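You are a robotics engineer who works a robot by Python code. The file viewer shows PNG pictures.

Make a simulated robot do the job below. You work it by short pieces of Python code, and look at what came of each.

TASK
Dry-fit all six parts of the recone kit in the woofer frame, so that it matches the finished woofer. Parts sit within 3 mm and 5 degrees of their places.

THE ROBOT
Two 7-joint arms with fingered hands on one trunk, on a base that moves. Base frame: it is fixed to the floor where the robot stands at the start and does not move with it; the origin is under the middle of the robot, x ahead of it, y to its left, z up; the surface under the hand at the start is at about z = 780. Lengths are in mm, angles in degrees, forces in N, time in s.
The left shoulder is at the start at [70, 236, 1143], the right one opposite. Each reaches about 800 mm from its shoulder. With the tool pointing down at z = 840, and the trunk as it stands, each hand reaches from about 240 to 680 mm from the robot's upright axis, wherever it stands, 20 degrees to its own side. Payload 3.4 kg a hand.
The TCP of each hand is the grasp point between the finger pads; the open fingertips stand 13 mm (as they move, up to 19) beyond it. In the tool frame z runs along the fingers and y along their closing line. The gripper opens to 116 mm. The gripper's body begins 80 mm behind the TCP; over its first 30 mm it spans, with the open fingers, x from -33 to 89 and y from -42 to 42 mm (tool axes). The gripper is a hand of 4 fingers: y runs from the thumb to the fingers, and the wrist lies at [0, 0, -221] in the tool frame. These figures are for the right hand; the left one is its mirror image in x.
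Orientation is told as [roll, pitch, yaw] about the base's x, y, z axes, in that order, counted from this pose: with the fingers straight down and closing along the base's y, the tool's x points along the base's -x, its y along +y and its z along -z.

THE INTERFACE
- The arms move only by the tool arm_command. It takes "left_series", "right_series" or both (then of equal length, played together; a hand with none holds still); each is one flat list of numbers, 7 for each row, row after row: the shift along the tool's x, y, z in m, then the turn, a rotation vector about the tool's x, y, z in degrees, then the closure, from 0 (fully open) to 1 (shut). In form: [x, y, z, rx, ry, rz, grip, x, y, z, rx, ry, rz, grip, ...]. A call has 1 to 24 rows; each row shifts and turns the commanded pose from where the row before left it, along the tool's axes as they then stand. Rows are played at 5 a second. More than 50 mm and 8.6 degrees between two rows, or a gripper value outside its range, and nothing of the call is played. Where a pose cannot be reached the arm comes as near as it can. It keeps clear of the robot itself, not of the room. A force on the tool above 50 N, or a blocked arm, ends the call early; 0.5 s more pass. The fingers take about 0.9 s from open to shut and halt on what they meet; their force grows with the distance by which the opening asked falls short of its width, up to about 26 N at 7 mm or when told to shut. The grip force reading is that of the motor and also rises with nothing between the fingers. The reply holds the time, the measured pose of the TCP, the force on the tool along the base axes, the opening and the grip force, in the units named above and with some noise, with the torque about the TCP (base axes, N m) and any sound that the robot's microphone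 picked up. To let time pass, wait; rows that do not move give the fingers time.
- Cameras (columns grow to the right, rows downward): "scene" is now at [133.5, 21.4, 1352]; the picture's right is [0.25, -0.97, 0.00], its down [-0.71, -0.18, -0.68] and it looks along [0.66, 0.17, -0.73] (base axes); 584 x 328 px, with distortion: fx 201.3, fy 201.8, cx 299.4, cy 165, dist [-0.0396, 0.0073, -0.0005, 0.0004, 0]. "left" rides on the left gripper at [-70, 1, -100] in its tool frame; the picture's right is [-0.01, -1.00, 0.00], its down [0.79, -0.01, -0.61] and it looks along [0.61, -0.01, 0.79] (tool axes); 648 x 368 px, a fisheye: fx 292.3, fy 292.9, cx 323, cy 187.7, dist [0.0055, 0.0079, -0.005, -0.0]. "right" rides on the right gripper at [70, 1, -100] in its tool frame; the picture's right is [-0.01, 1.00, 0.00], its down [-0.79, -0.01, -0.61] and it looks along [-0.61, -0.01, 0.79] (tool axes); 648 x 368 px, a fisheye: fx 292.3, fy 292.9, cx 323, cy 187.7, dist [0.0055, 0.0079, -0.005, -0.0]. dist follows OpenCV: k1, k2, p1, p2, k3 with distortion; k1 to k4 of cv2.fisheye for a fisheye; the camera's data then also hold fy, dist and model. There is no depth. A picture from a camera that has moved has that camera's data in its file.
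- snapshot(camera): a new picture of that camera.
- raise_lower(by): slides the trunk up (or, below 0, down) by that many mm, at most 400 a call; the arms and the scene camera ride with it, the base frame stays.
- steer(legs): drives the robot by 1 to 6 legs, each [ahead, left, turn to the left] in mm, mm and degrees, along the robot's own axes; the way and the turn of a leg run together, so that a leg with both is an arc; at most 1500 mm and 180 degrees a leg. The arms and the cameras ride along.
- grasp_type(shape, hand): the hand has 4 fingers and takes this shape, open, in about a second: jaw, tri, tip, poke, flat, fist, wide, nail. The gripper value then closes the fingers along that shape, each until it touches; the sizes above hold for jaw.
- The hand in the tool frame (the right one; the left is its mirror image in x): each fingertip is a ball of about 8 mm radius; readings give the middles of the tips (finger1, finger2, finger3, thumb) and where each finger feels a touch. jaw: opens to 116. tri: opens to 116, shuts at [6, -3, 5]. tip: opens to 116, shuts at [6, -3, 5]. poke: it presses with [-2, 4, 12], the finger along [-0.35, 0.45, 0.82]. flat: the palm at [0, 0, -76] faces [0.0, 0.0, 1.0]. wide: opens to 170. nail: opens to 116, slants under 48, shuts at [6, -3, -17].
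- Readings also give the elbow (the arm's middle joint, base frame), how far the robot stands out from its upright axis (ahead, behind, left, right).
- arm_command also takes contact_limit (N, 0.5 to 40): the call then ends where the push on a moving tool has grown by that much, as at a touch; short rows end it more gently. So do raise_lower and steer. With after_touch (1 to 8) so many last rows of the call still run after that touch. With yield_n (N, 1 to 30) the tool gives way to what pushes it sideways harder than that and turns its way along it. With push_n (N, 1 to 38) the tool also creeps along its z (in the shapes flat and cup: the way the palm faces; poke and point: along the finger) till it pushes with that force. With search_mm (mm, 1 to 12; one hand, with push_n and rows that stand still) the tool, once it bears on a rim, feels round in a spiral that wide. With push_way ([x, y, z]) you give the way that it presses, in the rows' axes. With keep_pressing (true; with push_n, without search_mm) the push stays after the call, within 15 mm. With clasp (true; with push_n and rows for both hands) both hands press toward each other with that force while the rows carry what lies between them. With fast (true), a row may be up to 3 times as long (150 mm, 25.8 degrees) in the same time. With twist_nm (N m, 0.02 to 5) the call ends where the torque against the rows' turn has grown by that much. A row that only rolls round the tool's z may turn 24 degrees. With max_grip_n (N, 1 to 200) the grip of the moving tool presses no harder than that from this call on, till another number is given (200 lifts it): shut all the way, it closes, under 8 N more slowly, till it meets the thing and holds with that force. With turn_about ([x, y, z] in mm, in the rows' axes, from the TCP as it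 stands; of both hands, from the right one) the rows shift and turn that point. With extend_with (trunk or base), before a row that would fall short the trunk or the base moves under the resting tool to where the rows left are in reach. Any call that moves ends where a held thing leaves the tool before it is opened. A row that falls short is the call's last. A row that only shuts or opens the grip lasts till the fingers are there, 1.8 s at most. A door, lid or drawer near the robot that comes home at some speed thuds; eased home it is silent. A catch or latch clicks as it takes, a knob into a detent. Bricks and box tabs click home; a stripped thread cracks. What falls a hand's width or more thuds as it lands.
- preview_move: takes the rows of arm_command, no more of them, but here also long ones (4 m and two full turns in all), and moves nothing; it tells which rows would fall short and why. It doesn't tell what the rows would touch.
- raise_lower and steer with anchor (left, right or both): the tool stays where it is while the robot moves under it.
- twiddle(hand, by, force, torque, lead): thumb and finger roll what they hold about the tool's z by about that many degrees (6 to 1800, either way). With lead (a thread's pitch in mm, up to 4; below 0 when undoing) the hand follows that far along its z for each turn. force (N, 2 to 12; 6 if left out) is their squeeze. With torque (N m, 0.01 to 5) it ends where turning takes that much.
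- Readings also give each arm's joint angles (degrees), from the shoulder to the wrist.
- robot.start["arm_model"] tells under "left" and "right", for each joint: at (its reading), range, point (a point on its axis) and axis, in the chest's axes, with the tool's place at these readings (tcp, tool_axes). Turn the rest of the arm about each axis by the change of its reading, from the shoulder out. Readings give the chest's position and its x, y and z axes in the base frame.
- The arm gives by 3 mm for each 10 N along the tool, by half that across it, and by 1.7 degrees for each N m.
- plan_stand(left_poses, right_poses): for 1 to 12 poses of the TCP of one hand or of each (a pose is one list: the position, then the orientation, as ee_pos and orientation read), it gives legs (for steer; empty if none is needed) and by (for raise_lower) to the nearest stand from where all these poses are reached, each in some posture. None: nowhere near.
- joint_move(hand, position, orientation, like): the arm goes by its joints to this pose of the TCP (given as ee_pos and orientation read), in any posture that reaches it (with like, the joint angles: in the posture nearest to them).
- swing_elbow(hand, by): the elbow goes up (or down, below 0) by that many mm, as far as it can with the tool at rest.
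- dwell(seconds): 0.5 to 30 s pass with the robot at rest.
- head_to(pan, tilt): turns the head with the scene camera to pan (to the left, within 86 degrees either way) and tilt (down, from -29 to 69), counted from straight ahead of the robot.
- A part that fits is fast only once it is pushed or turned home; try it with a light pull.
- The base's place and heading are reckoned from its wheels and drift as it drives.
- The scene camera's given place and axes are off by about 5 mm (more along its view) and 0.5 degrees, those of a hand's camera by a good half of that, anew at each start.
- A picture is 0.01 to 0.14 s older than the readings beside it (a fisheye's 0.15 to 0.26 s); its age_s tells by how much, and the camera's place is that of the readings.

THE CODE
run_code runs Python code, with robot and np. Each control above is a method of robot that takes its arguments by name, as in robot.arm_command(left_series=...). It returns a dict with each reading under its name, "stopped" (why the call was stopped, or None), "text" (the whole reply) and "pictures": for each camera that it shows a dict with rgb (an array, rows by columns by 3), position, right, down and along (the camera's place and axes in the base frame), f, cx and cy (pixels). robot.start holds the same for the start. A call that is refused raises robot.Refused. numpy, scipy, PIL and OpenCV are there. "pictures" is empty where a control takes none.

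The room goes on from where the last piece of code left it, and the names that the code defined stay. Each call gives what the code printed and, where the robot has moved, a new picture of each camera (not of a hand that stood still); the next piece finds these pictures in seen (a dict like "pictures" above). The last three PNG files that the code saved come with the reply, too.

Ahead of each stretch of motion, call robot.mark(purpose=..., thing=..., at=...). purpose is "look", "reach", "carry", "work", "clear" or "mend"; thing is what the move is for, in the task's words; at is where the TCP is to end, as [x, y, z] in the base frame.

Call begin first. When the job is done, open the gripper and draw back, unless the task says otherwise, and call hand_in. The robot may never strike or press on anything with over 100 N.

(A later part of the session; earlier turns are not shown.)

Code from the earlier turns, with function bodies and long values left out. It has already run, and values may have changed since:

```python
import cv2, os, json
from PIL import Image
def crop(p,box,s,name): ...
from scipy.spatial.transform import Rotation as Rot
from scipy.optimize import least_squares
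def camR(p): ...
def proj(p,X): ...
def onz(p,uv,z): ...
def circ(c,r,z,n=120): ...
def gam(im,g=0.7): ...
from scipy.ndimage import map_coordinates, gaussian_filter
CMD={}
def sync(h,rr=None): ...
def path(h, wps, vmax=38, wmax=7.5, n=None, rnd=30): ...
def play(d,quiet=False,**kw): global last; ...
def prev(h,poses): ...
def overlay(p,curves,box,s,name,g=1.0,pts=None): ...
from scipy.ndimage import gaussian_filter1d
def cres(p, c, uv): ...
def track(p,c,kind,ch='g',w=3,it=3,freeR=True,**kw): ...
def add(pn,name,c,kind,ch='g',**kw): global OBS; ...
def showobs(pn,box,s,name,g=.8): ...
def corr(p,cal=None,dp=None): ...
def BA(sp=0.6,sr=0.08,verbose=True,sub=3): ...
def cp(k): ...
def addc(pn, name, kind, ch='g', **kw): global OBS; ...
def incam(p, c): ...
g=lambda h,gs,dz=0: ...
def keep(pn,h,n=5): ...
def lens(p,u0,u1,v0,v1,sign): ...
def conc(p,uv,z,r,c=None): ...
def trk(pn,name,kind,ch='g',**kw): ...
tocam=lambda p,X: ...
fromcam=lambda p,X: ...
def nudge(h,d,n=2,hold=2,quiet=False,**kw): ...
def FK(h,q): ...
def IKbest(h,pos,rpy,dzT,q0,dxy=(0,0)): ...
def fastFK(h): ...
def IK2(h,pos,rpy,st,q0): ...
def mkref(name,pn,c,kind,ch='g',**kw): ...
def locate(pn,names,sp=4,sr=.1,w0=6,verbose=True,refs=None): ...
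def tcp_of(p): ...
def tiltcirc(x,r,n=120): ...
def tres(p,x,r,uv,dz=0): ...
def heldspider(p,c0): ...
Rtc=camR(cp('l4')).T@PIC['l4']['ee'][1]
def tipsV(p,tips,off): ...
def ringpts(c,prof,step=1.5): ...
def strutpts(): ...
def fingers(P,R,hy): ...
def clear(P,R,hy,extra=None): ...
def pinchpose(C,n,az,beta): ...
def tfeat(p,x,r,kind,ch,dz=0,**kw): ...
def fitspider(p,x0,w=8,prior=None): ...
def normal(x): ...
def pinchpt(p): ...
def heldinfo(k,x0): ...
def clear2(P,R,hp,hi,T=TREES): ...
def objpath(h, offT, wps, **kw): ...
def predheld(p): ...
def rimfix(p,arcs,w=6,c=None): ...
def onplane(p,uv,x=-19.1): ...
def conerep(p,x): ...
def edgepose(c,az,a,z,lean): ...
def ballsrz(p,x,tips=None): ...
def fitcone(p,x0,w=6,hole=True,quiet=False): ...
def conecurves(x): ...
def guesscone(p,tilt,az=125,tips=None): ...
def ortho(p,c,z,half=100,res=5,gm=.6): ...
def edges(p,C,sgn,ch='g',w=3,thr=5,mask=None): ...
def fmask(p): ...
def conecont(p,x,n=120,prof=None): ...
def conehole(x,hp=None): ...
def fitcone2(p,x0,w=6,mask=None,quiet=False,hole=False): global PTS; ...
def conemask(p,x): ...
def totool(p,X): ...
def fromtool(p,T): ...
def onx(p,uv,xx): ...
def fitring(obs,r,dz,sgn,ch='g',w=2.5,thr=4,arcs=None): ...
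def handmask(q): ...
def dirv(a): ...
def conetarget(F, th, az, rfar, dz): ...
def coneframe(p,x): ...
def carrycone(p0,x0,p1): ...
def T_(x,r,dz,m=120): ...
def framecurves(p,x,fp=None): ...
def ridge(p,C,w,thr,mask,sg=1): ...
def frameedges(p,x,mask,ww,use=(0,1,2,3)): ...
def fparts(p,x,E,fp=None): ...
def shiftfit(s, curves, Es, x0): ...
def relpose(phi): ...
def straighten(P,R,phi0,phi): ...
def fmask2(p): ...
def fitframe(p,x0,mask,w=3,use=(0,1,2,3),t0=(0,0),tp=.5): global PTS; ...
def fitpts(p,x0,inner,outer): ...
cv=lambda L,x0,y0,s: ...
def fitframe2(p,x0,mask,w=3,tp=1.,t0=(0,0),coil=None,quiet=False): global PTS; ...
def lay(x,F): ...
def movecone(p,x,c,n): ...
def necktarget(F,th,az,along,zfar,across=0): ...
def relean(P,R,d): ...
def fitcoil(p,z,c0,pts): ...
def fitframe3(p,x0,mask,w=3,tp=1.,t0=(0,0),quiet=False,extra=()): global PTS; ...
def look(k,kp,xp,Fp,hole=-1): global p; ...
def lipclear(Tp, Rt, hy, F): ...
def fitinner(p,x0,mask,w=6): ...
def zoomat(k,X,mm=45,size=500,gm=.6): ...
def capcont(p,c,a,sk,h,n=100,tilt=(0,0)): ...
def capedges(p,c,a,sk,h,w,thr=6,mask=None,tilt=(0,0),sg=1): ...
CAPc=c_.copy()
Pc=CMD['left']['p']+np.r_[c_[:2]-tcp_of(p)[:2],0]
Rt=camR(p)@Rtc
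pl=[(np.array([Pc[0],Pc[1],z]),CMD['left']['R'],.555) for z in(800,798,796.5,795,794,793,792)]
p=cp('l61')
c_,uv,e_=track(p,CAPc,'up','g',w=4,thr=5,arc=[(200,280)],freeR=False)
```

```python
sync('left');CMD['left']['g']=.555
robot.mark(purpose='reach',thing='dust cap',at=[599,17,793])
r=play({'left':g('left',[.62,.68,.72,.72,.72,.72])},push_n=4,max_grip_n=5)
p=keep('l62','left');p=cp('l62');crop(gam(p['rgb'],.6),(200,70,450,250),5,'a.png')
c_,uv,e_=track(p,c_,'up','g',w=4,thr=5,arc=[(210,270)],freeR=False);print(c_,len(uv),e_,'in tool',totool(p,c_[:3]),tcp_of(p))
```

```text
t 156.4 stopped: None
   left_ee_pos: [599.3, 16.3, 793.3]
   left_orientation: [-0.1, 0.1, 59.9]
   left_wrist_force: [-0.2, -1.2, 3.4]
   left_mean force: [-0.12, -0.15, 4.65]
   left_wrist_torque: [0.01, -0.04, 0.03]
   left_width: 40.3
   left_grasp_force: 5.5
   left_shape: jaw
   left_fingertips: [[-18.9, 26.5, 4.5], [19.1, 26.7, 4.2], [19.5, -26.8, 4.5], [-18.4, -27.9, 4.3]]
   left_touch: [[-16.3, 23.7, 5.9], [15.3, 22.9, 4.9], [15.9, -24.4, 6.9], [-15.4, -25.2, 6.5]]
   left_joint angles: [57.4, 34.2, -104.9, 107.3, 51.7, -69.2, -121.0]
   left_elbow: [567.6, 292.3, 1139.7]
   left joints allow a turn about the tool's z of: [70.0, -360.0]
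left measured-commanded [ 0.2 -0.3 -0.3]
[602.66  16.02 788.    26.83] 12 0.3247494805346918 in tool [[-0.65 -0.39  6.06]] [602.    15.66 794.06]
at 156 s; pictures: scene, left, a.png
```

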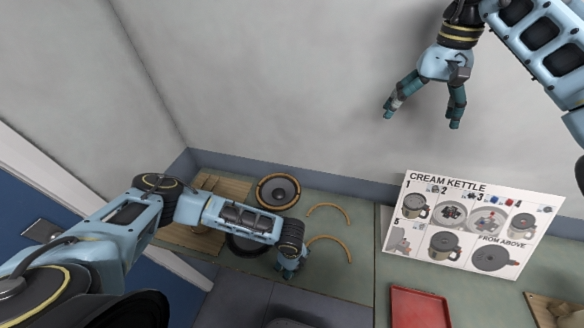

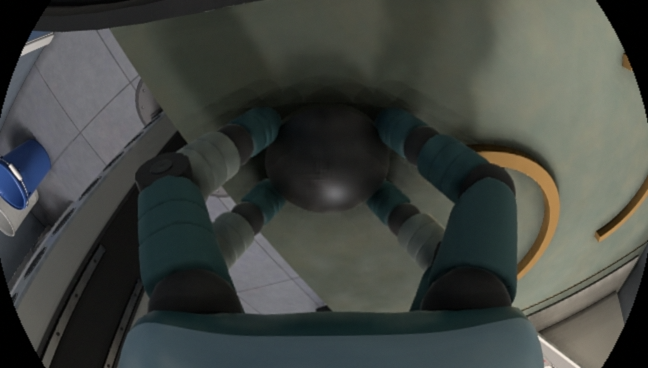

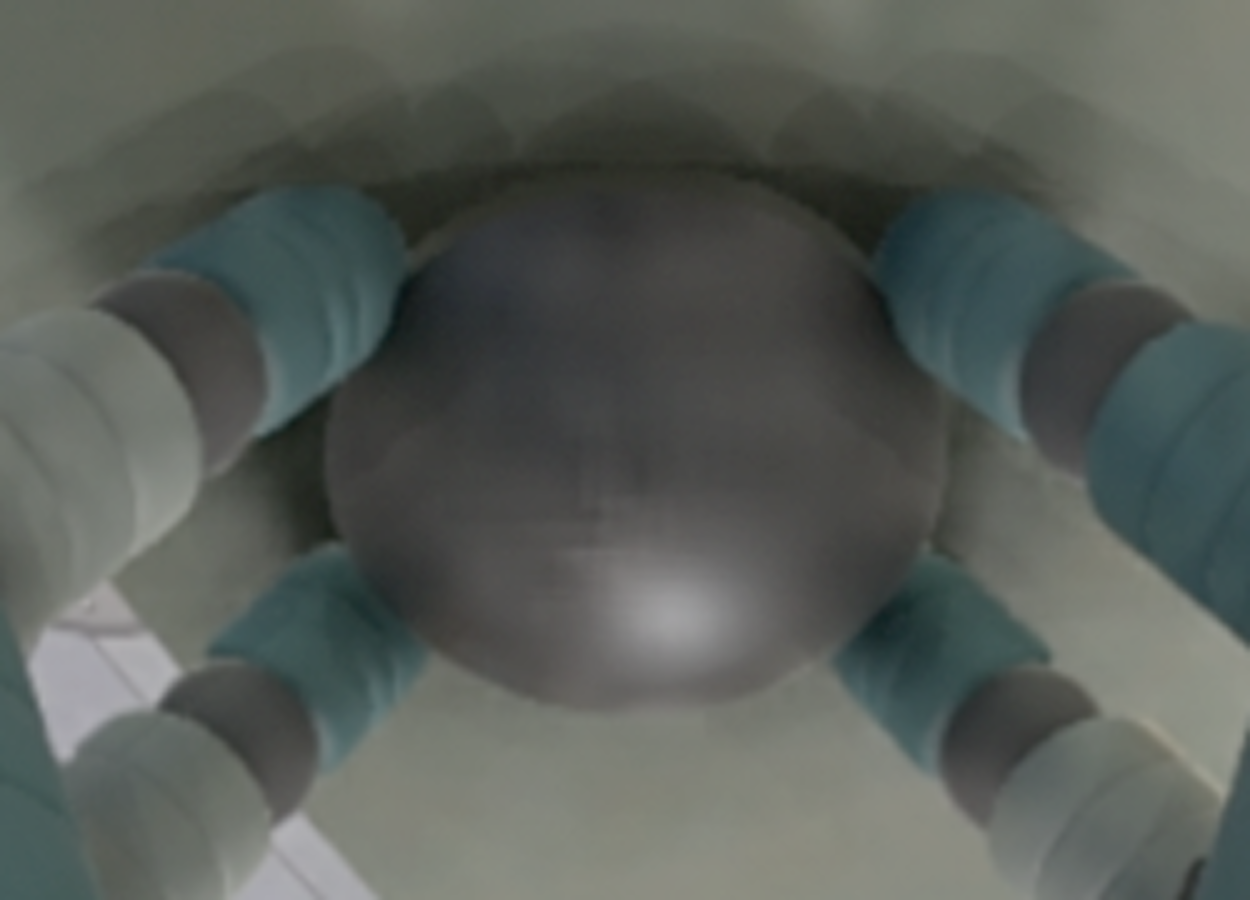

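```python
sync('left');CMD['left']['g']=.72
robot.mark(purpose='carry',thing='dust cap',at=[661,161,845])
pl=[(CMD['left']['p']+[0,0,z],CMD['left']['R'],.72) for z in(2,6,12,19,25)]
r=play({'left':pl+[pl[-1]]*2})
p=keep('l63','left');p=cp('l63');crop(gam(p['rgb'],.6),(200,70,450,250),5,'a.png')
def capfit(k,c0,w=4):
    q=cp(k);c_,uv,e_=track(q,np.r_[c0[:3],26.83],'up','g',w=w,thr=5,arc=[(210,270),(140,160),(320,340)],freeR=False);print(k,c_,len(uv),round(e_,2),'in tool',totool(q,c_[:3]),'bottom px',uv[:,1].max());return c_
capfit('l62',fromtool(cp('l62'),[0,0,6])[0]);capfit('l63',fromtool(p,[0,0,6])[0])
```

```text
t 158.2 stopped: None
   left_ee_pos: [600.1, 16.8, 817.3]
   left_orientation: [0.0, 0.1, 59.9]
   left_wrist_force: [-0.6, 0.0, 0.5]
   left_mean force: [-0.23, 0.08, -0.12]
   left_wrist_torque: [0.02, 0.01, 0.0]
   left_width: 40.3
   left_grasp_force: 4.7
   left_shape: jaw
   left_fingertips: [[-18.9, 26.5, 4.5], [19.1, 26.7, 4.2], [19.5, -26.8, 4.5], [-18.4, -27.9, 4.3]]
   left_touch: [[-13.9, 21.7, 4.5], [14.1, 22.6, 4.3], [13.4, -22.0, 4.3], [-14.8, -23.9, 4.0]]
   left_joint angles: [59.5, 35.8, -103.7, 111.5, 53.5, -72.1, -120.4]
   left_elbow: [572.9, 299.8, 1150.4]
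   left joints allow a turn about the tool's z of: [70.0, -360.0]
left measured-commanded [ 0.8  0.5 -1. ]
l62 [602.68  16.06 788.06  26.83] 12 0.32 in tool [[-0.7  -0.39  6.  ]] bottom px 212.1374002984017
l63 [601.43  17.19 810.07  26.83] 27 0.32 in tool [[-0.6  -0.46  6.  ]] bottom px 212.9063452167772
at 158 s; pictures: scene, left, a.png
```

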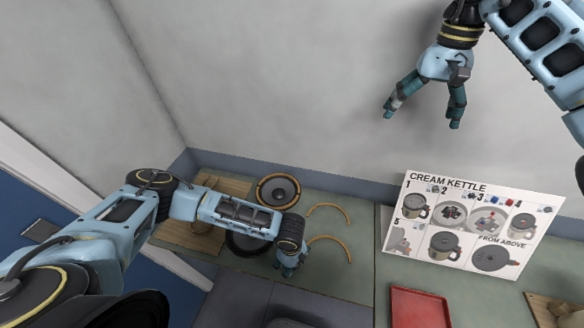

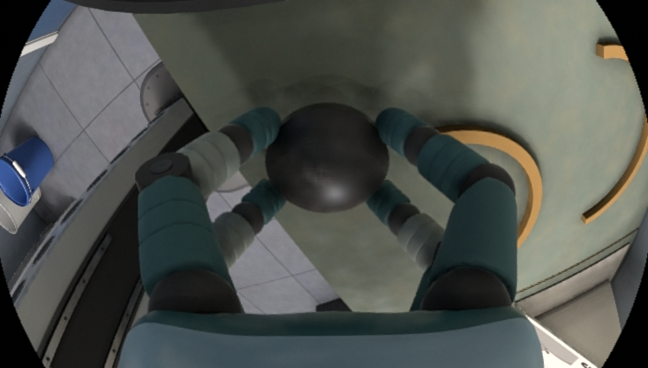

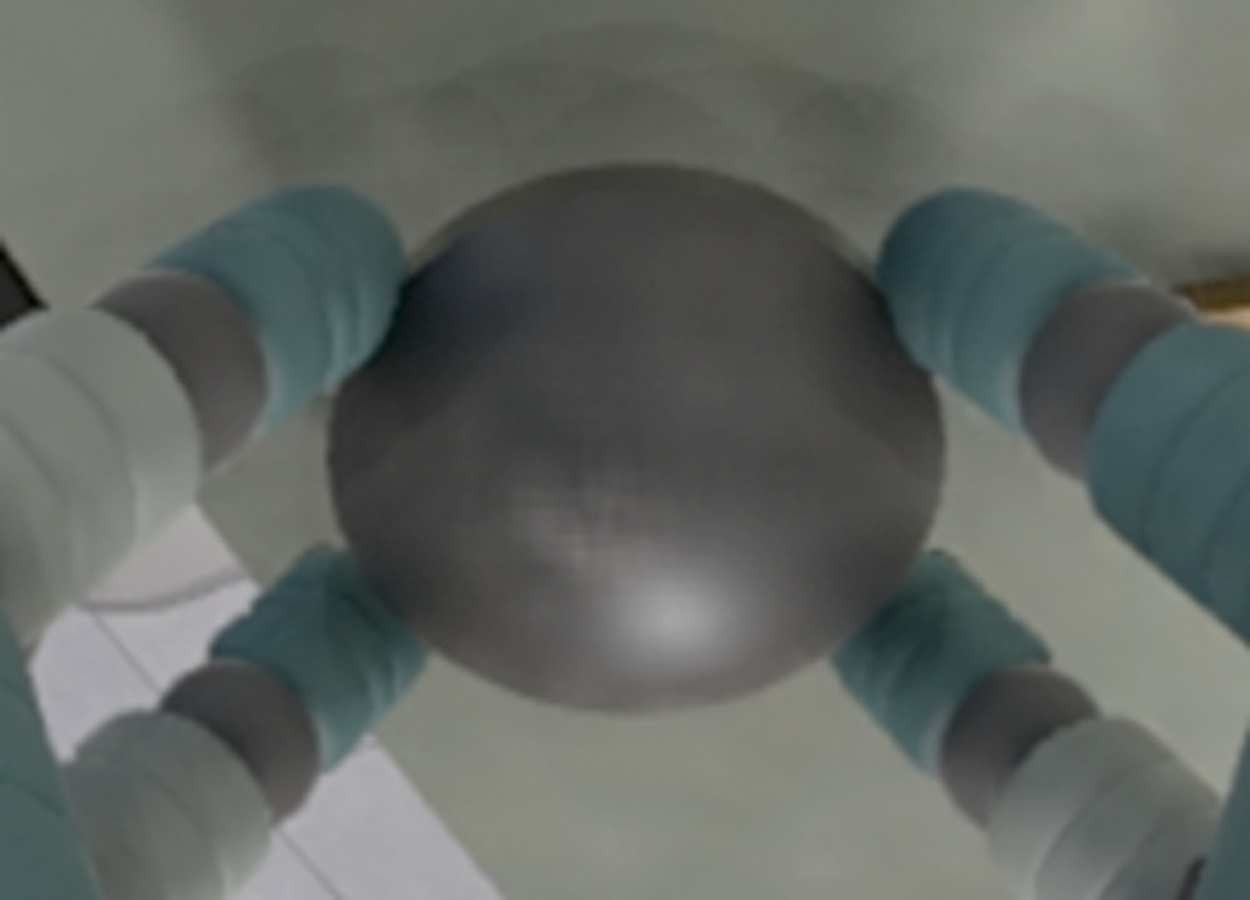

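```python
pl=path('left',[([603,25,890],None,.72),([650,140,892],[0,0,62],.72),([660,161,868],[0,0,62],.72)],vmax=32,rnd=22)
print(len(pl),[tuple(v[0].round()) for v in pl])
r=play({'left':pl+[pl[-1]]*3})
p=keep('l64','left');p=cp('l64');Image.fromarray(gam(p['rgb'],.7)).resize((1296,736),Image.LANCZOS).save('a.png')
M4=handmask(p);mm=np.zeros(M4.shape,np.uint8)
for poly in [[(120,368),(130,158),(255,100),(400,100),(520,172),(530,368),(405,368),(400,260),(380,215),(270,215),(250,275),(250,368)]]:cv2.fillPoly(mm,[np.array(poly,np.int32)],1)
M4=mm>0
CN29=fitinner(p,[660,161,851,0,0],M4,12);print(totool(p,CN29[:3]),tcp_of(p))
overlay(p,list(conecont(p,CN29)),(150,0,520,300),3,'b.png',.6)
capfit('l64',fromtool(p,[0,0,6])[0])
```

```text
10 [(np.float64(600.0), np.float64(17.0), np.float64(825.0)), (np.float64(601.0), np.float64(20.0), np.float64(847.0)), (np.float64(602.0), np.float64(24.0), np.float64(875.0)), (np.float64(609.0), np.float64(39.0), np.float64(889.0)), (np.float64(619.0), np.float64(65.0), np.float64(891.0)), (np.float64(630.0), np.float64(91.0), np.float64(891.0)), (np.float64(641.0), np.float64(118.0), np.float64(892.0)), (np.float64(651.0), np.float64(142.0), np.float64(886.0)), (np.float64(658.0), np.float64(157.0), np.float64(873.0)), (np.float64(660.0), np.float64(161.0), np.float64(868.0))]
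t 160.8 stopped: None
   left_ee_pos: [659.8, 162.3, 866.4]
   left_orientation: [0.0, 0.1, 62.1]
   left_wrist_force: [0.8, -0.1, 0.4]
   left_mean force: [-0.1, -0.03, -0.2]
   left_wrist_torque: [-0.02, 0.02, 0.0]
   left_width: 40.0
   left_grasp_force: 5.5
   left_shape: jaw
   left_fingertips: [[-19.0, 25.5, 4.7], [19.1, 26.7, 4.2], [19.3, -25.3, 3.4], [-18.2, -26.6, 5.0]]
   left_touch: [[-15.5, 21.9, 3.3], [14.1, 21.7, 4.1], [15.2, -22.1, 4.0], [-15.1, -23.4, 4.3]]
   left_joint angles: [65.6, 63.5, -98.5, 117.0, 65.0, -68.7, -143.9]
   left_elbow: [510.8, 399.8, 1210.2]
   left joints allow a turn about the tool's z of: [30.0, -320.0]
left measured-commanded [-0.2  1.3 -1.6]
  inner [661.29 161.93 849.98   0.1   -0.22] 124 0.07
[[-0.84  0.42 18.34]] [661.3  161.06 868.32]
l64 [662.39 161.71 862.32  26.83] 6 0.14 in tool [[-1.11 -0.66  6.  ]] bottom px 175.98085120509356
at 161 s; pictures: scene, left, a.png, b.png
```

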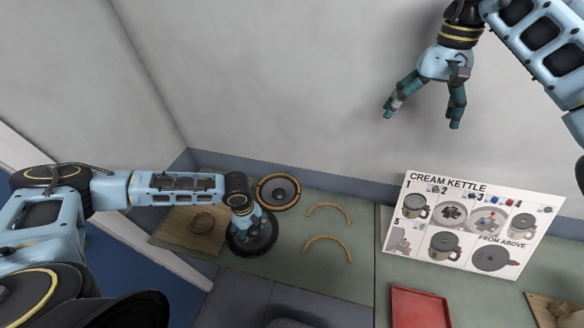

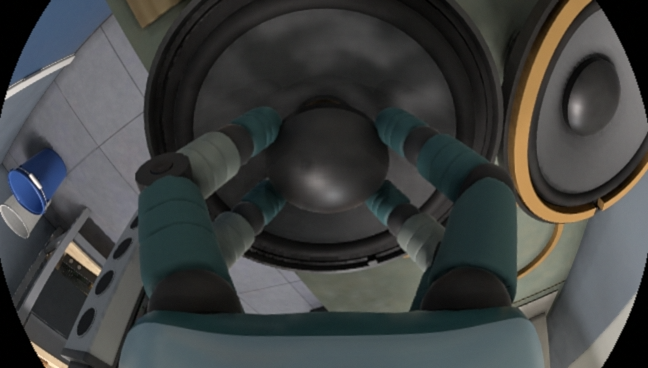

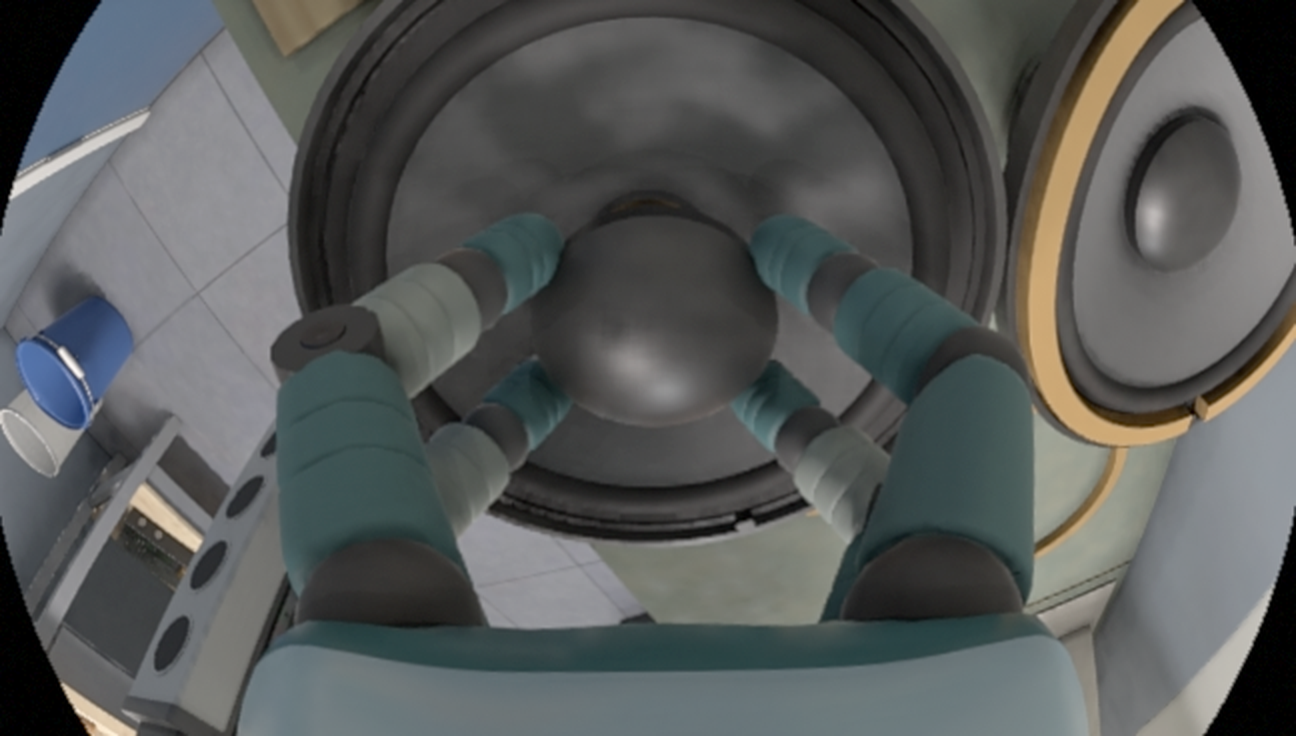

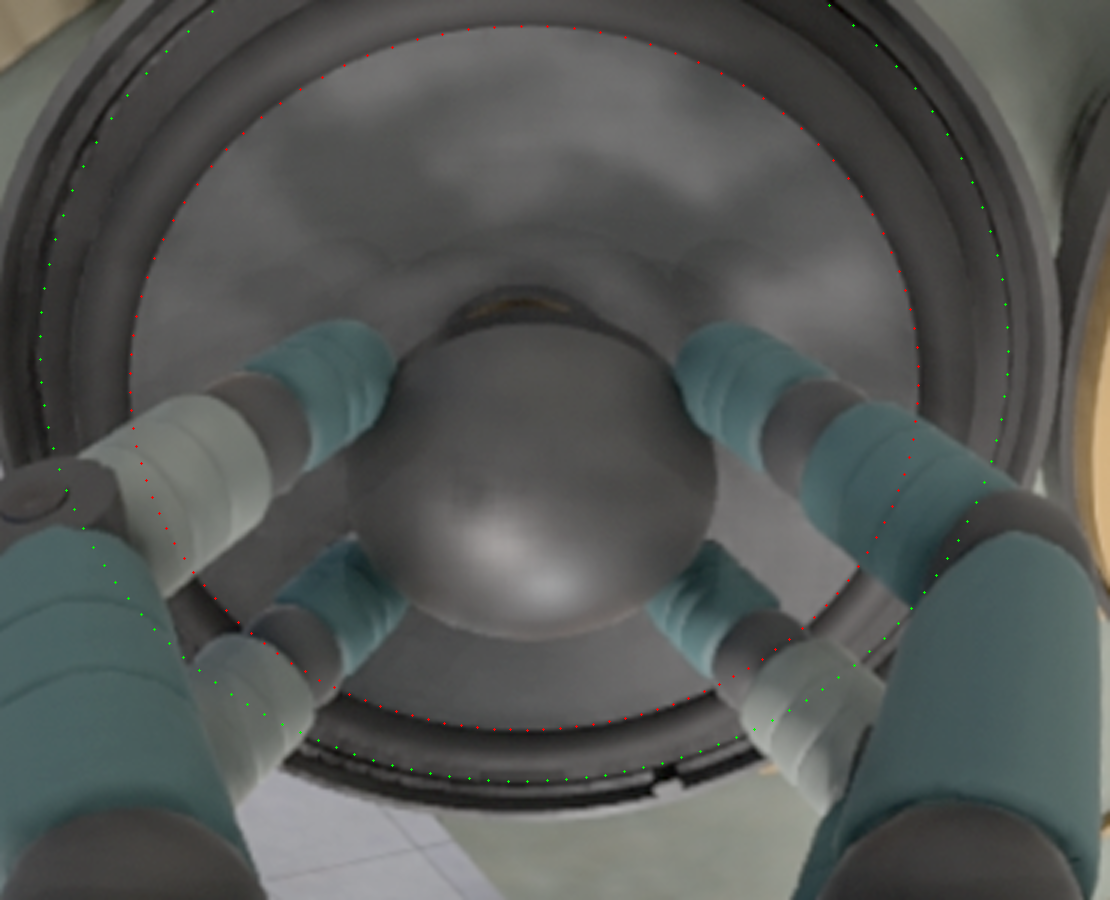

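```python
Rt=camR(p)@Rtc;d=Rt@np.array([-.2,.85,0]);P=CMD['left']['p']+[d[0],d[1],0]
robot.mark(purpose='carry',thing='dust cap',at=[float(P[0]),float(P[1]),845])
pl=[(P+[0,0,-z],CMD['left']['R'],.72) for z in(3,8,13,16,18,20,21.5,23,24.5,26,27.5,29)]
r=play({'left':pl},contact_limit=2)
p=keep('l65','left');p=cp('l65');crop(gam(p['rgb'],.55),(150,0,520,300),3,'a.png')
CN30=fitinner(p,CN29,M4,6);print(totool(p,CN30[:3]),tcp_of(p))
```

```text
t 162.7 stopped: stopped in row 7 (left hand): the force on the tool changed by as much as was asked; the commanded pose now lies on the row's line, as far along as the tool got
   left_ee_pos: [659.0, 162.9, 850.8]
   left_orientation: [0.0, 0.1, 62.1]
   left_wrist_force: [0.4, -0.7, 0.3]
   left_wrist_torque: [-0.04, -0.02, 0.01]
   left_width: 39.7
   left_grasp_force: 4.6
   left_shape: jaw
   left_fingertips: [[-19.0, 25.5, 4.7], [18.7, 26.3, 4.2], [19.3, -25.3, 3.4], [-18.2, -26.6, 5.0]]
   left_touch: [[-15.6, 22.2, 4.6], [14.3, 21.2, 4.1], [14.2, -21.7, 3.9], [-14.4, -23.0, 4.1]]
   left_joint angles: [63.9, 62.3, -99.2, 115.0, 63.4, -66.8, -143.7]
   left_elbow: [514.4, 398.2, 1201.8]
   left joints allow a turn about the tool's z of: [30.0, -320.0]
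   stopped in row 7 (left hand): the force on the tool changed by as much as was asked; the commanded pose now lies on the row's line, as far along as the tool got
left measured-commanded [-0.34  1.32 11.8 ]
  inner [660.11 162.98 850.09   0.11  -0.15] 122 0.08
[[-1.   -0.25  1.52]] [659.42 162.21 851.62]
at 163 s; pictures: scene, left, a.png
```

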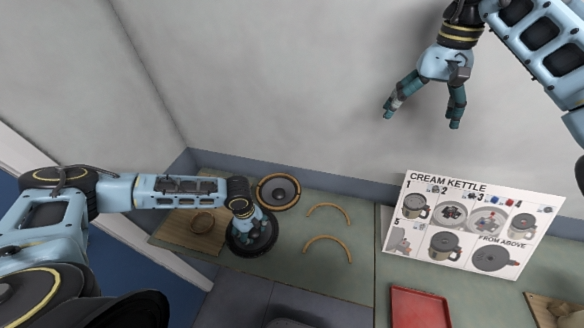

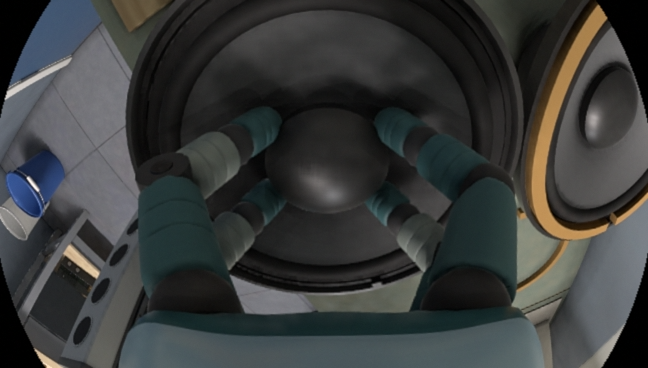

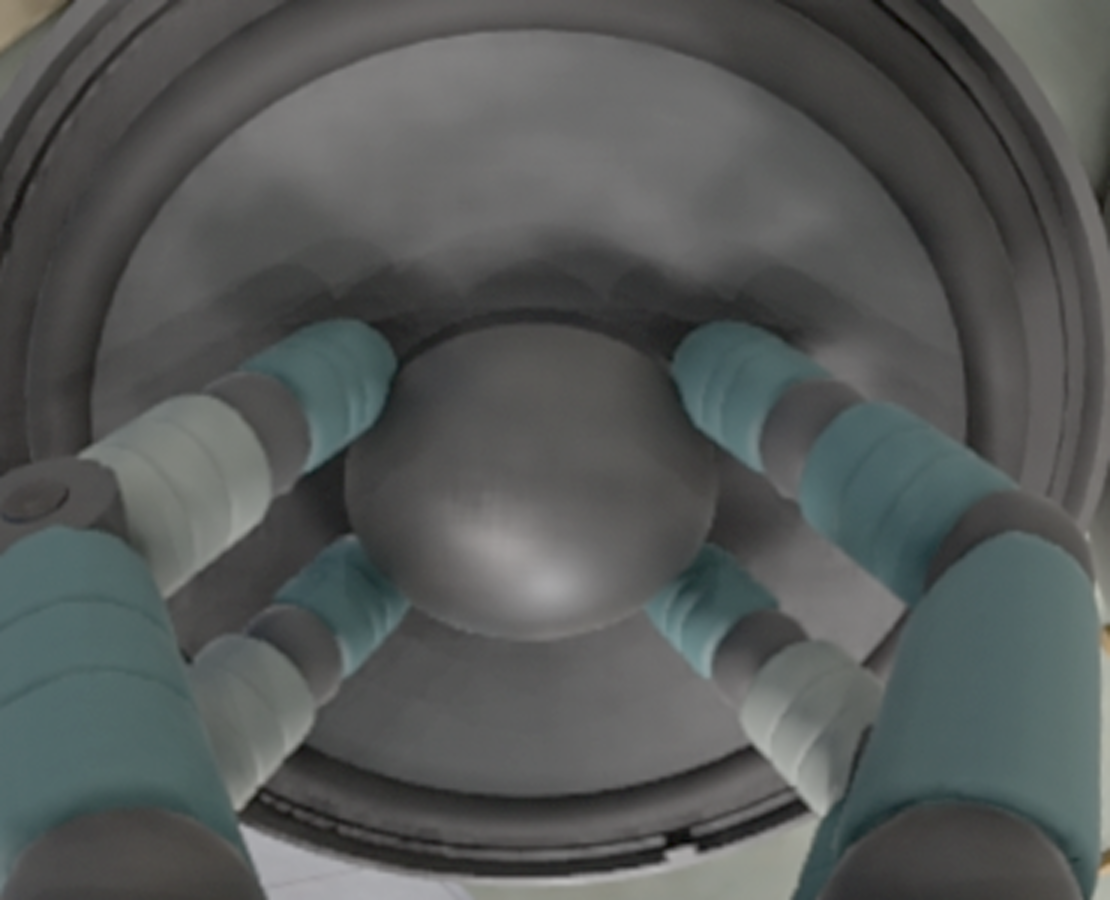

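```python
for k in['l64','l65']:
    q=cp(k);mk_=np.ones(M4.shape,bool);mk_[:,525:]=False;mk_[:30]=True
    W=fitinner(q,[832,115,850,0,0],mk_,8)
    best=None
    for z in np.arange(832,850,1.):
        k_,Q,N=edges(q,circ(W,26.83,z,90),0,'g',1.0,3)
        sc=len(k_)
        if best is None or sc>best[0]:best=(sc,z)
    print(k,W,best,'skirt top below flange',W[2]-best[1])
q=cp('l64');W=fitinner(q,[832,115,850,0,0],mk_,8)
overlay(q,[circ(W,26.83,W[2]-10,60),circ(W,26.83,W[2]-17.3,60),conecont(q,W)[0]],(520,20,648,220),6,'b.png',.6)
```

```text
inner [832.23 115.18 850.56  -0.02  -0.34] 113 0.05
l64 [832.23 115.18 850.56  -0.02  -0.34] (73, np.float64(836.0)) skirt top below flange 14.555828970689277
  inner [830.89 116.33 850.61   0.07  -0.25] 105 0.05
l65 [830.89 116.33 850.61   0.07  -0.25] (66, np.float64(836.0)) skirt top below flange 14.60621352094654
  inner [832.23 115.18 850.56  -0.02  -0.34] 113 0.05
at 163 s; pictures: b.png
```

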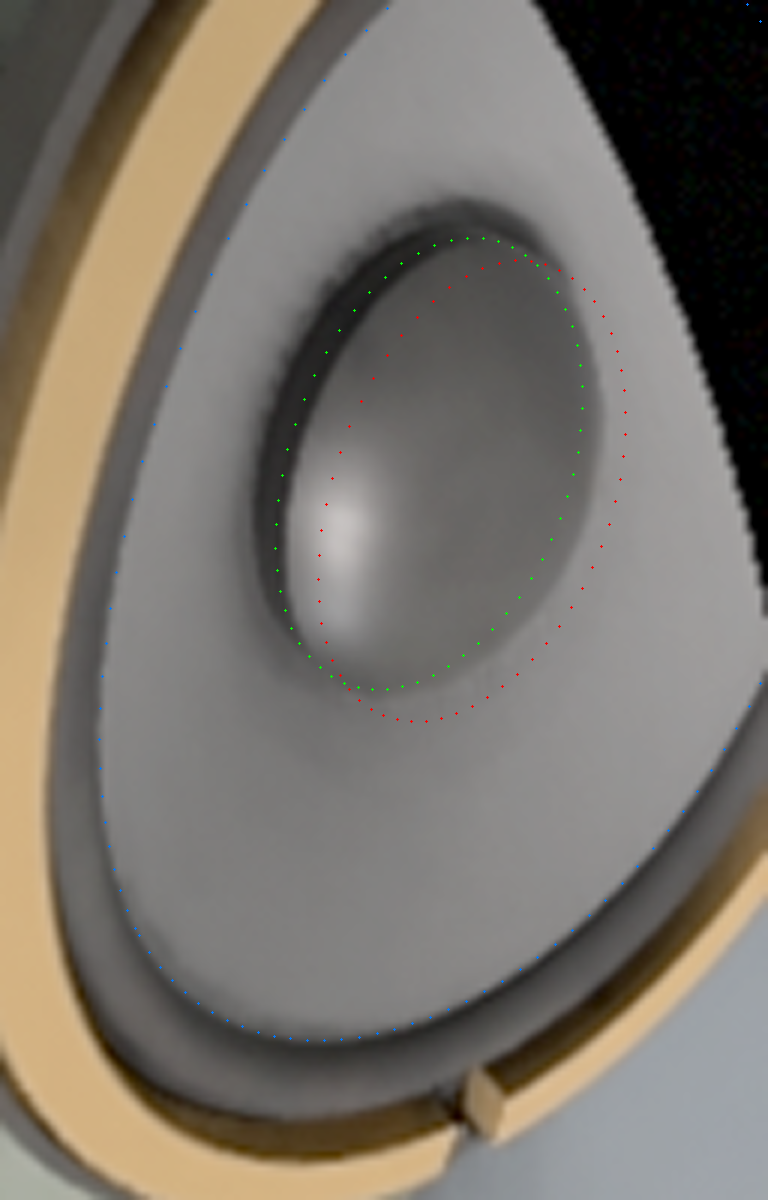

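```python
sync('left');P0=CMD['left']['p'].copy();Rr=CMD['left']['R']
pl=[(P0+[0,0,z],Rr,gg) for z,gg in[(0,.66),(.5,.635),(1.2,.615),(2.2,.595),(4,.58),(9,.58),(18,.58),(28,.58),(34,.58)]]
robot.mark(purpose='clear',thing='dust cap',at=list(map(float,pl[-1][0])))
r=play({'left':pl+[pl[-1]]*3})
p=keep('l66','left');p=cp('l66');Image.fromarray(gam(p['rgb'],.6)).resize((1296,736),Image.LANCZOS).save('a.png')
mm=np.zeros(M4.shape,np.uint8)
for poly in [[(120,368),(125,158),(245,100),(275,105),(275,215),(250,275),(250,368)],[(380,100),(420,100),(525,172),(530,368),(405,368),(400,260),(375,215)]]:cv2.fillPoly(mm,[np.array(poly,np.int32)],1)
M4=mm>0
CN31=fitinner(p,CN30,M4,6)
overlay(p,[circ(CN31,26.83,CN31[2]-15.3,90),circ(CN31,26.83,CN31[2]-22.5,90)],(265,65,385,185),8,'b.png',.5)
```

```text
t 165.4 stopped: None
   left_ee_pos: [658.9, 164.4, 885.7]
   left_orientation: [0.0, 0.1, 62.1]
   left_wrist_force: [0.0, 0.1, -0.2]
   left_mean force: [-0.02, 0.05, -0.04]
   left_wrist_torque: [-0.01, -0.02, -0.02]
   left_width: 47.5
   left_grasp_force: 0.1
   left_shape: jaw
   left_fingertips: [[-20.2, 31.1, 5.7], [18.9, 33.1, 4.9], [19.0, -31.3, 4.2], [-19.4, -31.6, 5.9]]
   left_joint angles: [66.7, 65.1, -96.9, 119.4, 66.5, -71.0, -144.1]
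   left_elbow: [504.2, 408.7, 1220.4]
   left joints allow a turn about the tool's z of: [30.0, -320.0]
left measured-commanded [-0.1  1.5  0.9]
  inner [660.32 162.84 850.74   0.16  -0.19] 121 0.06
at 165 s; pictures: scene, left, a.png, b.png
```

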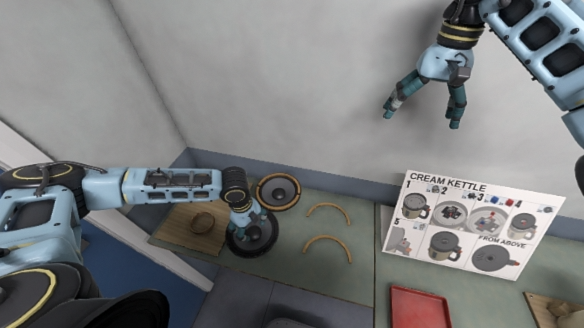

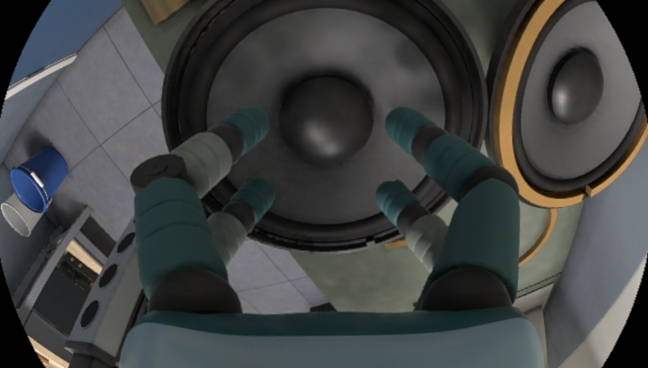

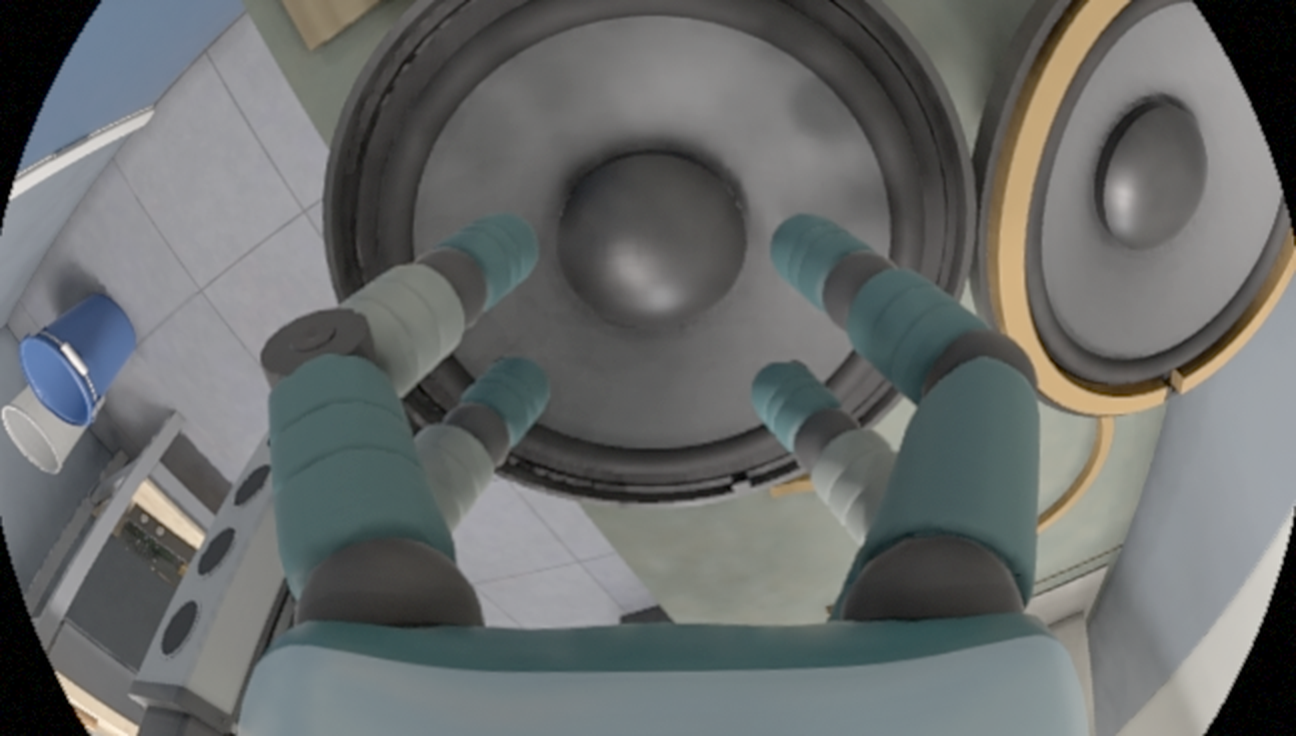

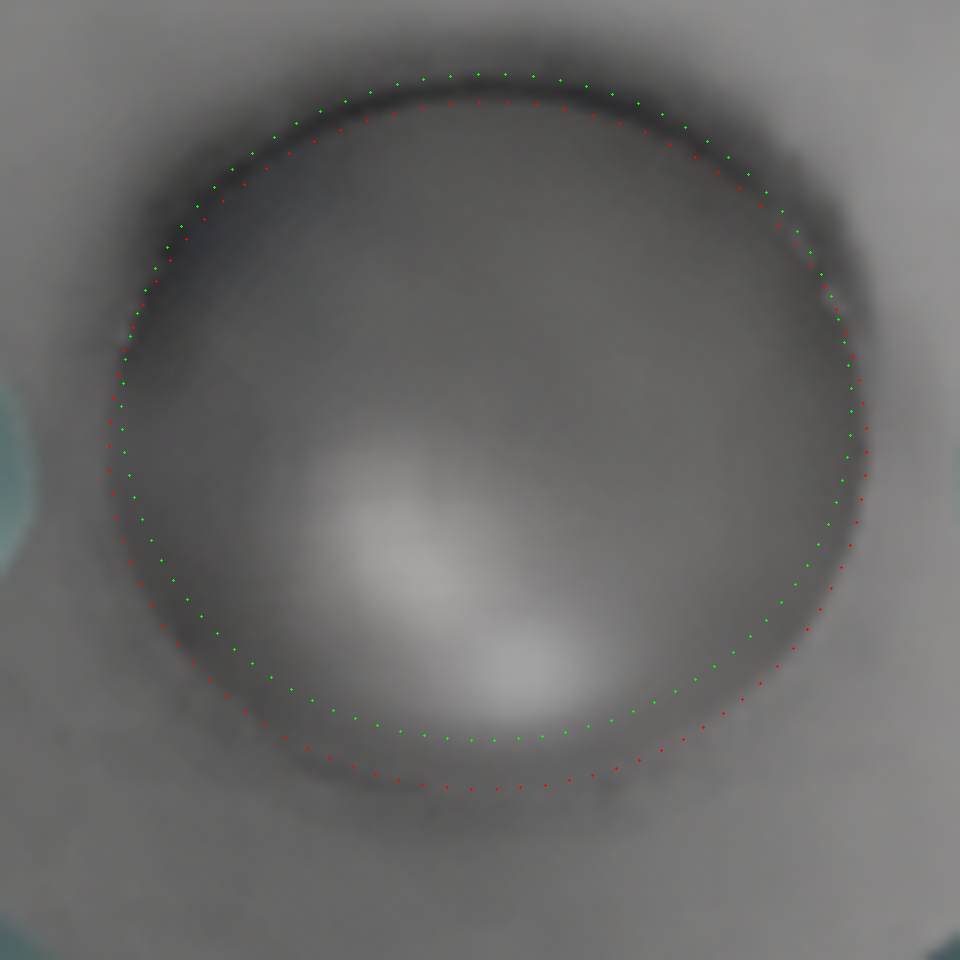

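```python
GP=np.array([75.3,84.2,7.0,86.])  # inner r, outer r, height, half angle
def gasR(x):return Rot.from_rotvec(np.radians([x[4],x[5],0])).as_matrix()@Rot.from_euler('z',x[3],degrees=True).as_matrix()
def gaspts(x,r,a,dz=0):
    a=np.radians(np.atleast_1d(a));r=np.broadcast_to(r,a.shape);return x[:3]+np.c_[r*np.cos(a),r*np.sin(a),np.broadcast_to(dz,a.shape)]@gasR(x).T
def gascont(p,x,gp=None,n=60):
    # silhouette points and the outward directions; x: centre of the top face, azimuth, tilts
    ri,ro,h,al=GP if gp is None else gp;R=gasR(x);c=R.T@(p['position']-x[:3]);a=np.linspace(-al+2,al-2,n);e=np.c_[np.cos(np.radians(a)),np.sin(np.radians(a))]@c[:2]
    X=[gaspts(x,ro,a,np.where(e>ro,-h,0)),gaspts(x,ri,a,np.where(e<ri,-h,0))];O=[gaspts(x,ro+.3,a,np.where(e>ro,-h,0)),gaspts(x,ri-.3,a,np.where(e<ri,-h,0))]
    T=[gaspts(x,ro,a+.2,np.where(e>ro,-h,0)),gaspts(x,ri,a+.2,np.where(e<ri,-h,0))]
    rr=np.linspace(ri+2,ro-2,6)
    for sg in(1,-1):
        t=np.array([-np.sin(np.radians(sg*al)),np.cos(np.radians(sg*al))])*sg;dz=-h if t@c[:2]>0 else 0;aa=np.full(6,sg*al)
        X.append(gaspts(x,rr,aa,dz));O.append(gaspts(x,rr,aa+sg*.2,dz));T.append(gaspts(x,rr+.3,aa,dz))
    return np.vstack(X),np.vstack(O),np.vstack(T)
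def lineedges(p,X,O,T,w,thr,mask,ch=(1,-.3,-.7),sg=-1):
    U=proj(p,X);t=proj(p,T)-U;t/=np.linalg.norm(t,axis=1)[:,None];N=np.c_[t[:,1],-t[:,0]];N*=np.sign(((proj(p,O)-U)*N).sum(1))[:,None]
    s=np.arange(-w-3,w+3.01,.25);Q=U[:,None]+N[:,None]*s[None,:,None];a=p['rgb'].astype(float)
    im=(a@np.array(ch)) if ch is not None else np.clip((a[...,0]-a[...,2])/(a.sum(-1)+30)*400,0,45)
    v=map_coordinates(im,[Q[...,1],Q[...,0]],order=3,mode='nearest');F=gaussian_filter1d(v,2.4,axis=1,order=1)*4*sg
    i=np.where(np.abs(s)<=w,F,-1e9).argmax(1);k=np.arange(len(U));a_,b,e=F[k,i-1],F[k,i],F[k,i+1];off=s[i]+.125*(a_-e)/np.minimum(a_-2*b+e,-1e-9)
    H,W=im.shape;ok=(b>thr)&(b>=a_)&(b>=e)&(U[:,0]>3)&(U[:,0]<W-4)&(U[:,1]>3)&(U[:,1]<H-4);Q=U+N*off[:,None]
    if mask is not None:ok&=~mask[np.clip(Q[:,1].round().astype(int),0,H-1),np.clip(Q[:,0].round().astype(int),0,W-1)]
    return k[ok],Q[ok],N[ok]
def fitgas(p,x0,free=(0,1,3),w=8,mask=None,freeP=False,quiet=False):
    x=np.array(x0,float);gp=GP.copy();free=list(free)
    for ww in [w,max(3,w/2),2,1.5]:
        E=lineedges(p,*gascont(p,x,gp),ww,4,mask)
        def un(v):
            y=x.copy();y[free]=v[:len(free)];return y,(v[len(free):] if freeP else gp)
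        f=lambda v:((proj(p,gascont(p,*un(v))[0][E[0]])-E[1])*E[2]).sum(1)
        s=least_squares(f,np.r_[x[free],gp if freeP else []],loss='cauchy',f_scale=.4);x,gp=un(s.x)
    if not quiet:print('  gasket',x,gp if freeP else '',len(E[0]),np.median(np.abs(s.fun)).round(2),'middle',gaspts(x,79.7,0)[0])
    global PTS;PTS=E[1];return x
def gasdraw(x):
    ri,ro,h,al=GP;a=np.linspace(-al,al,70);rr=np.linspace(ri,ro,6)
    return np.vstack([gaspts(x,ro,a),gaspts(x,ri,a),gaspts(x,rr,np.full(6,al)),gaspts(x,rr,np.full(6,-al))])
q=cp('l60');E2=onz(q,[(577,40),(571,206),(631,110)],787);print(E2)
def init3(A,B,Mid):
    d=Mid[:2]-(A[:2]+B[:2])/2;t=(A-B)[:2];n=np.array([t[1],-t[0]]);n/=np.linalg.norm(n);n*=np.sign(n@d);c=(A[:2]+B[:2])/2-n*5.5
    return np.array([c[0],c[1],787,np.degrees(np.arctan2(n[1],n[0])),0,0])
G2=fitgas(q,init3(*E2),w=6);fitgas(q,G2,w=2,freeP=True)
overlay(q,[gasdraw(G2)],(540,20,648,230),5,'a.png',.7,PTS)
q=cp('l63');G1=fitgas(q,[634,-88,787,-3,0,0],w=10,mask=handmask(q))
overlay(q,[gasdraw(G1)],(400,100,600,330),4,'b.png',.7,PTS)
q=cp('l66');L=onz(q,[(370.5,242)],CN31[2]+4.2)[0]-CN31[:3];print('lug az',np.degrees(np.arctan2(L[1],L[0]))%360,np.hypot(*L[:2]))
crop(gam(q['rgb'],.5),(345,225,395,260),16,'c.png')
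```

```text
[[ 778.34   -2.49  787.  ]
 [ 769.9  -156.9   787.  ]
 [ 843.4   -81.25  787.  ]]
  gasket [767.02 -83.53 787.    -3.71   0.     0.  ]  121 0.26 middle [846.55 -88.69 787.  ]
  gasket [768.87 -82.97 787.    -3.24   0.     0.  ] [73.95 82.25  6.94 86.82] 128 0.11 middle [848.44 -87.48 787.  ]
  gasket [657.13 -61.56 787.   -12.66   0.     0.  ]  6 0.65 middle [734.89 -79.04 787.  ]
lug az 264.1431459511368 82.66095259743345
at 165 s; pictures: a.png, b.png, c.png
```

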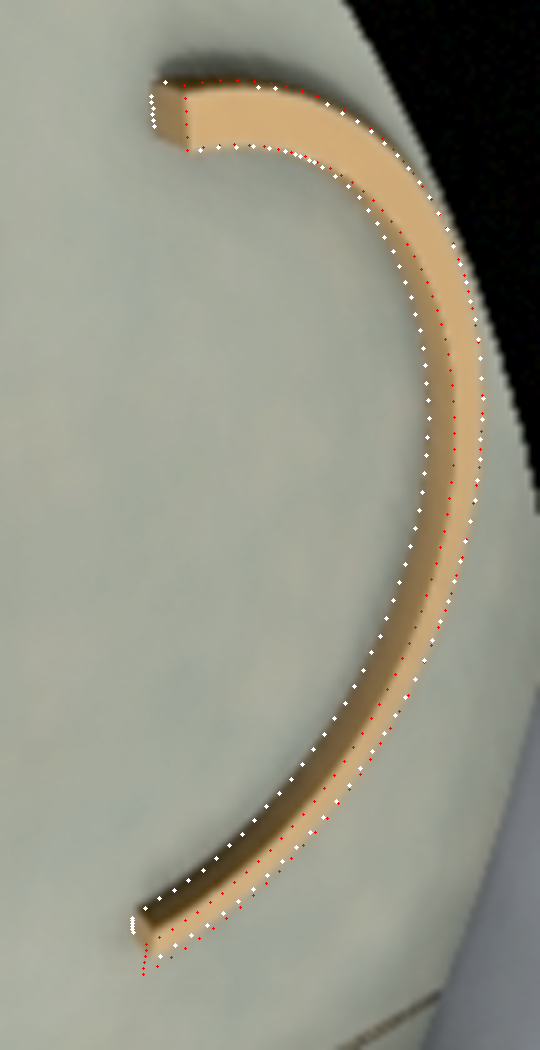

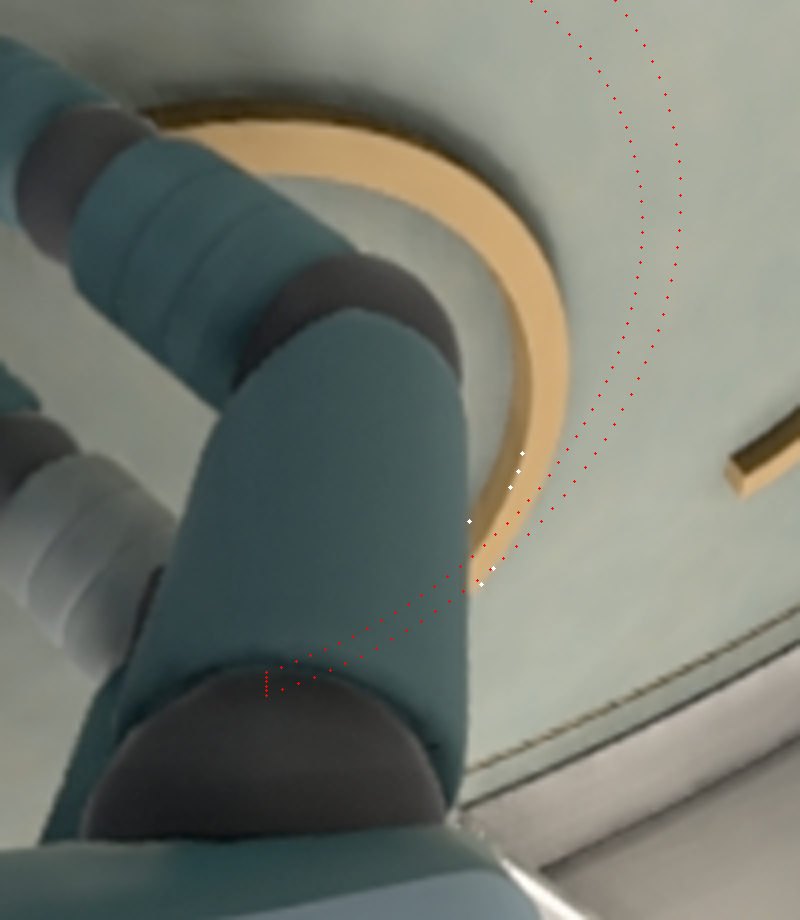

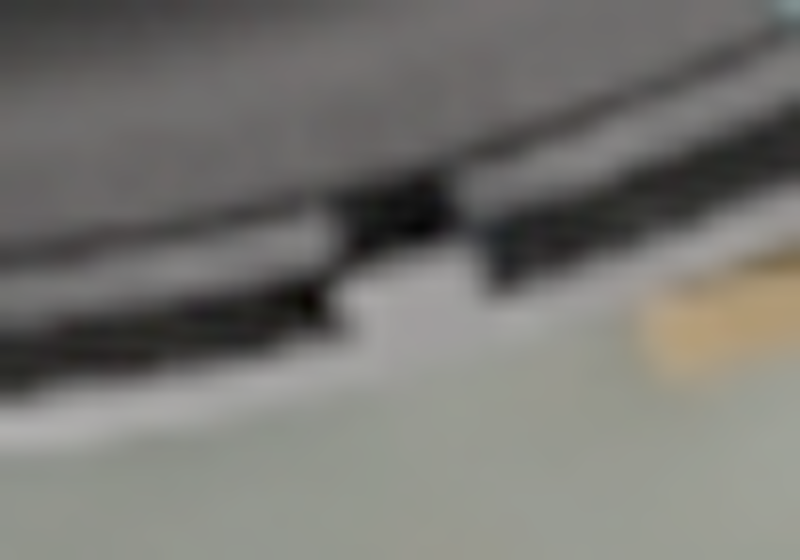

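```python
gA=1-(2*21-16)/116
pl=path('left',[([690,20,890],[0,0,76],.7),([711,-87,836],[0,0,87],gA)],vmax=34,rnd=35)
print(len(pl));prev('left',pl)
robot.mark(purpose='reach',thing='gasket half',at=[711,-87,794])
r=play({'left':pl+[pl[-1]]*3})
p=keep('l67','left');p=cp('l67');Image.fromarray(gam(p['rgb'],.7)).resize((1296,736),Image.LANCZOS).save('a.png')
```

```text
10
every row is in reach
left fingertips at the last pose, as now bent (base frame): [[681.0, -65.0, 831.0], [678.0, -103.0, 831.0], [743.0, -106.0, 832.0], [744.0, -68.0, 832.0]]
t 168.9 stopped: None
   left_ee_pos: [712.9, -85.0, 836.3]
   left_orientation: [0.0, -0.5, 86.8]
   left_wrist_force: [-0.2, -0.4, 0.8]
   left_mean force: [-0.08, 0.1, 0.03]
   left_wrist_torque: [0.0, 0.03, -0.03]
   left_width: 24.7
   left_grasp_force: 0.1
   left_shape: jaw
   left_fingertips: [[-18.7, 20.9, 4.1], [18.7, 21.5, 5.5], [19.3, -21.4, 5.3], [-17.4, -21.1, 4.8]]
   left_joint angles: [61.8, 11.0, -93.1, 75.5, 64.3, -75.9, -109.6]
   left_elbow: [599.7, 185.9, 1144.6]
   left joints allow a turn about the tool's z of: [60.0, -310.0]
left measured-commanded [1.9 2.  0.3]
at 169 s; pictures: scene, left, a.png
```

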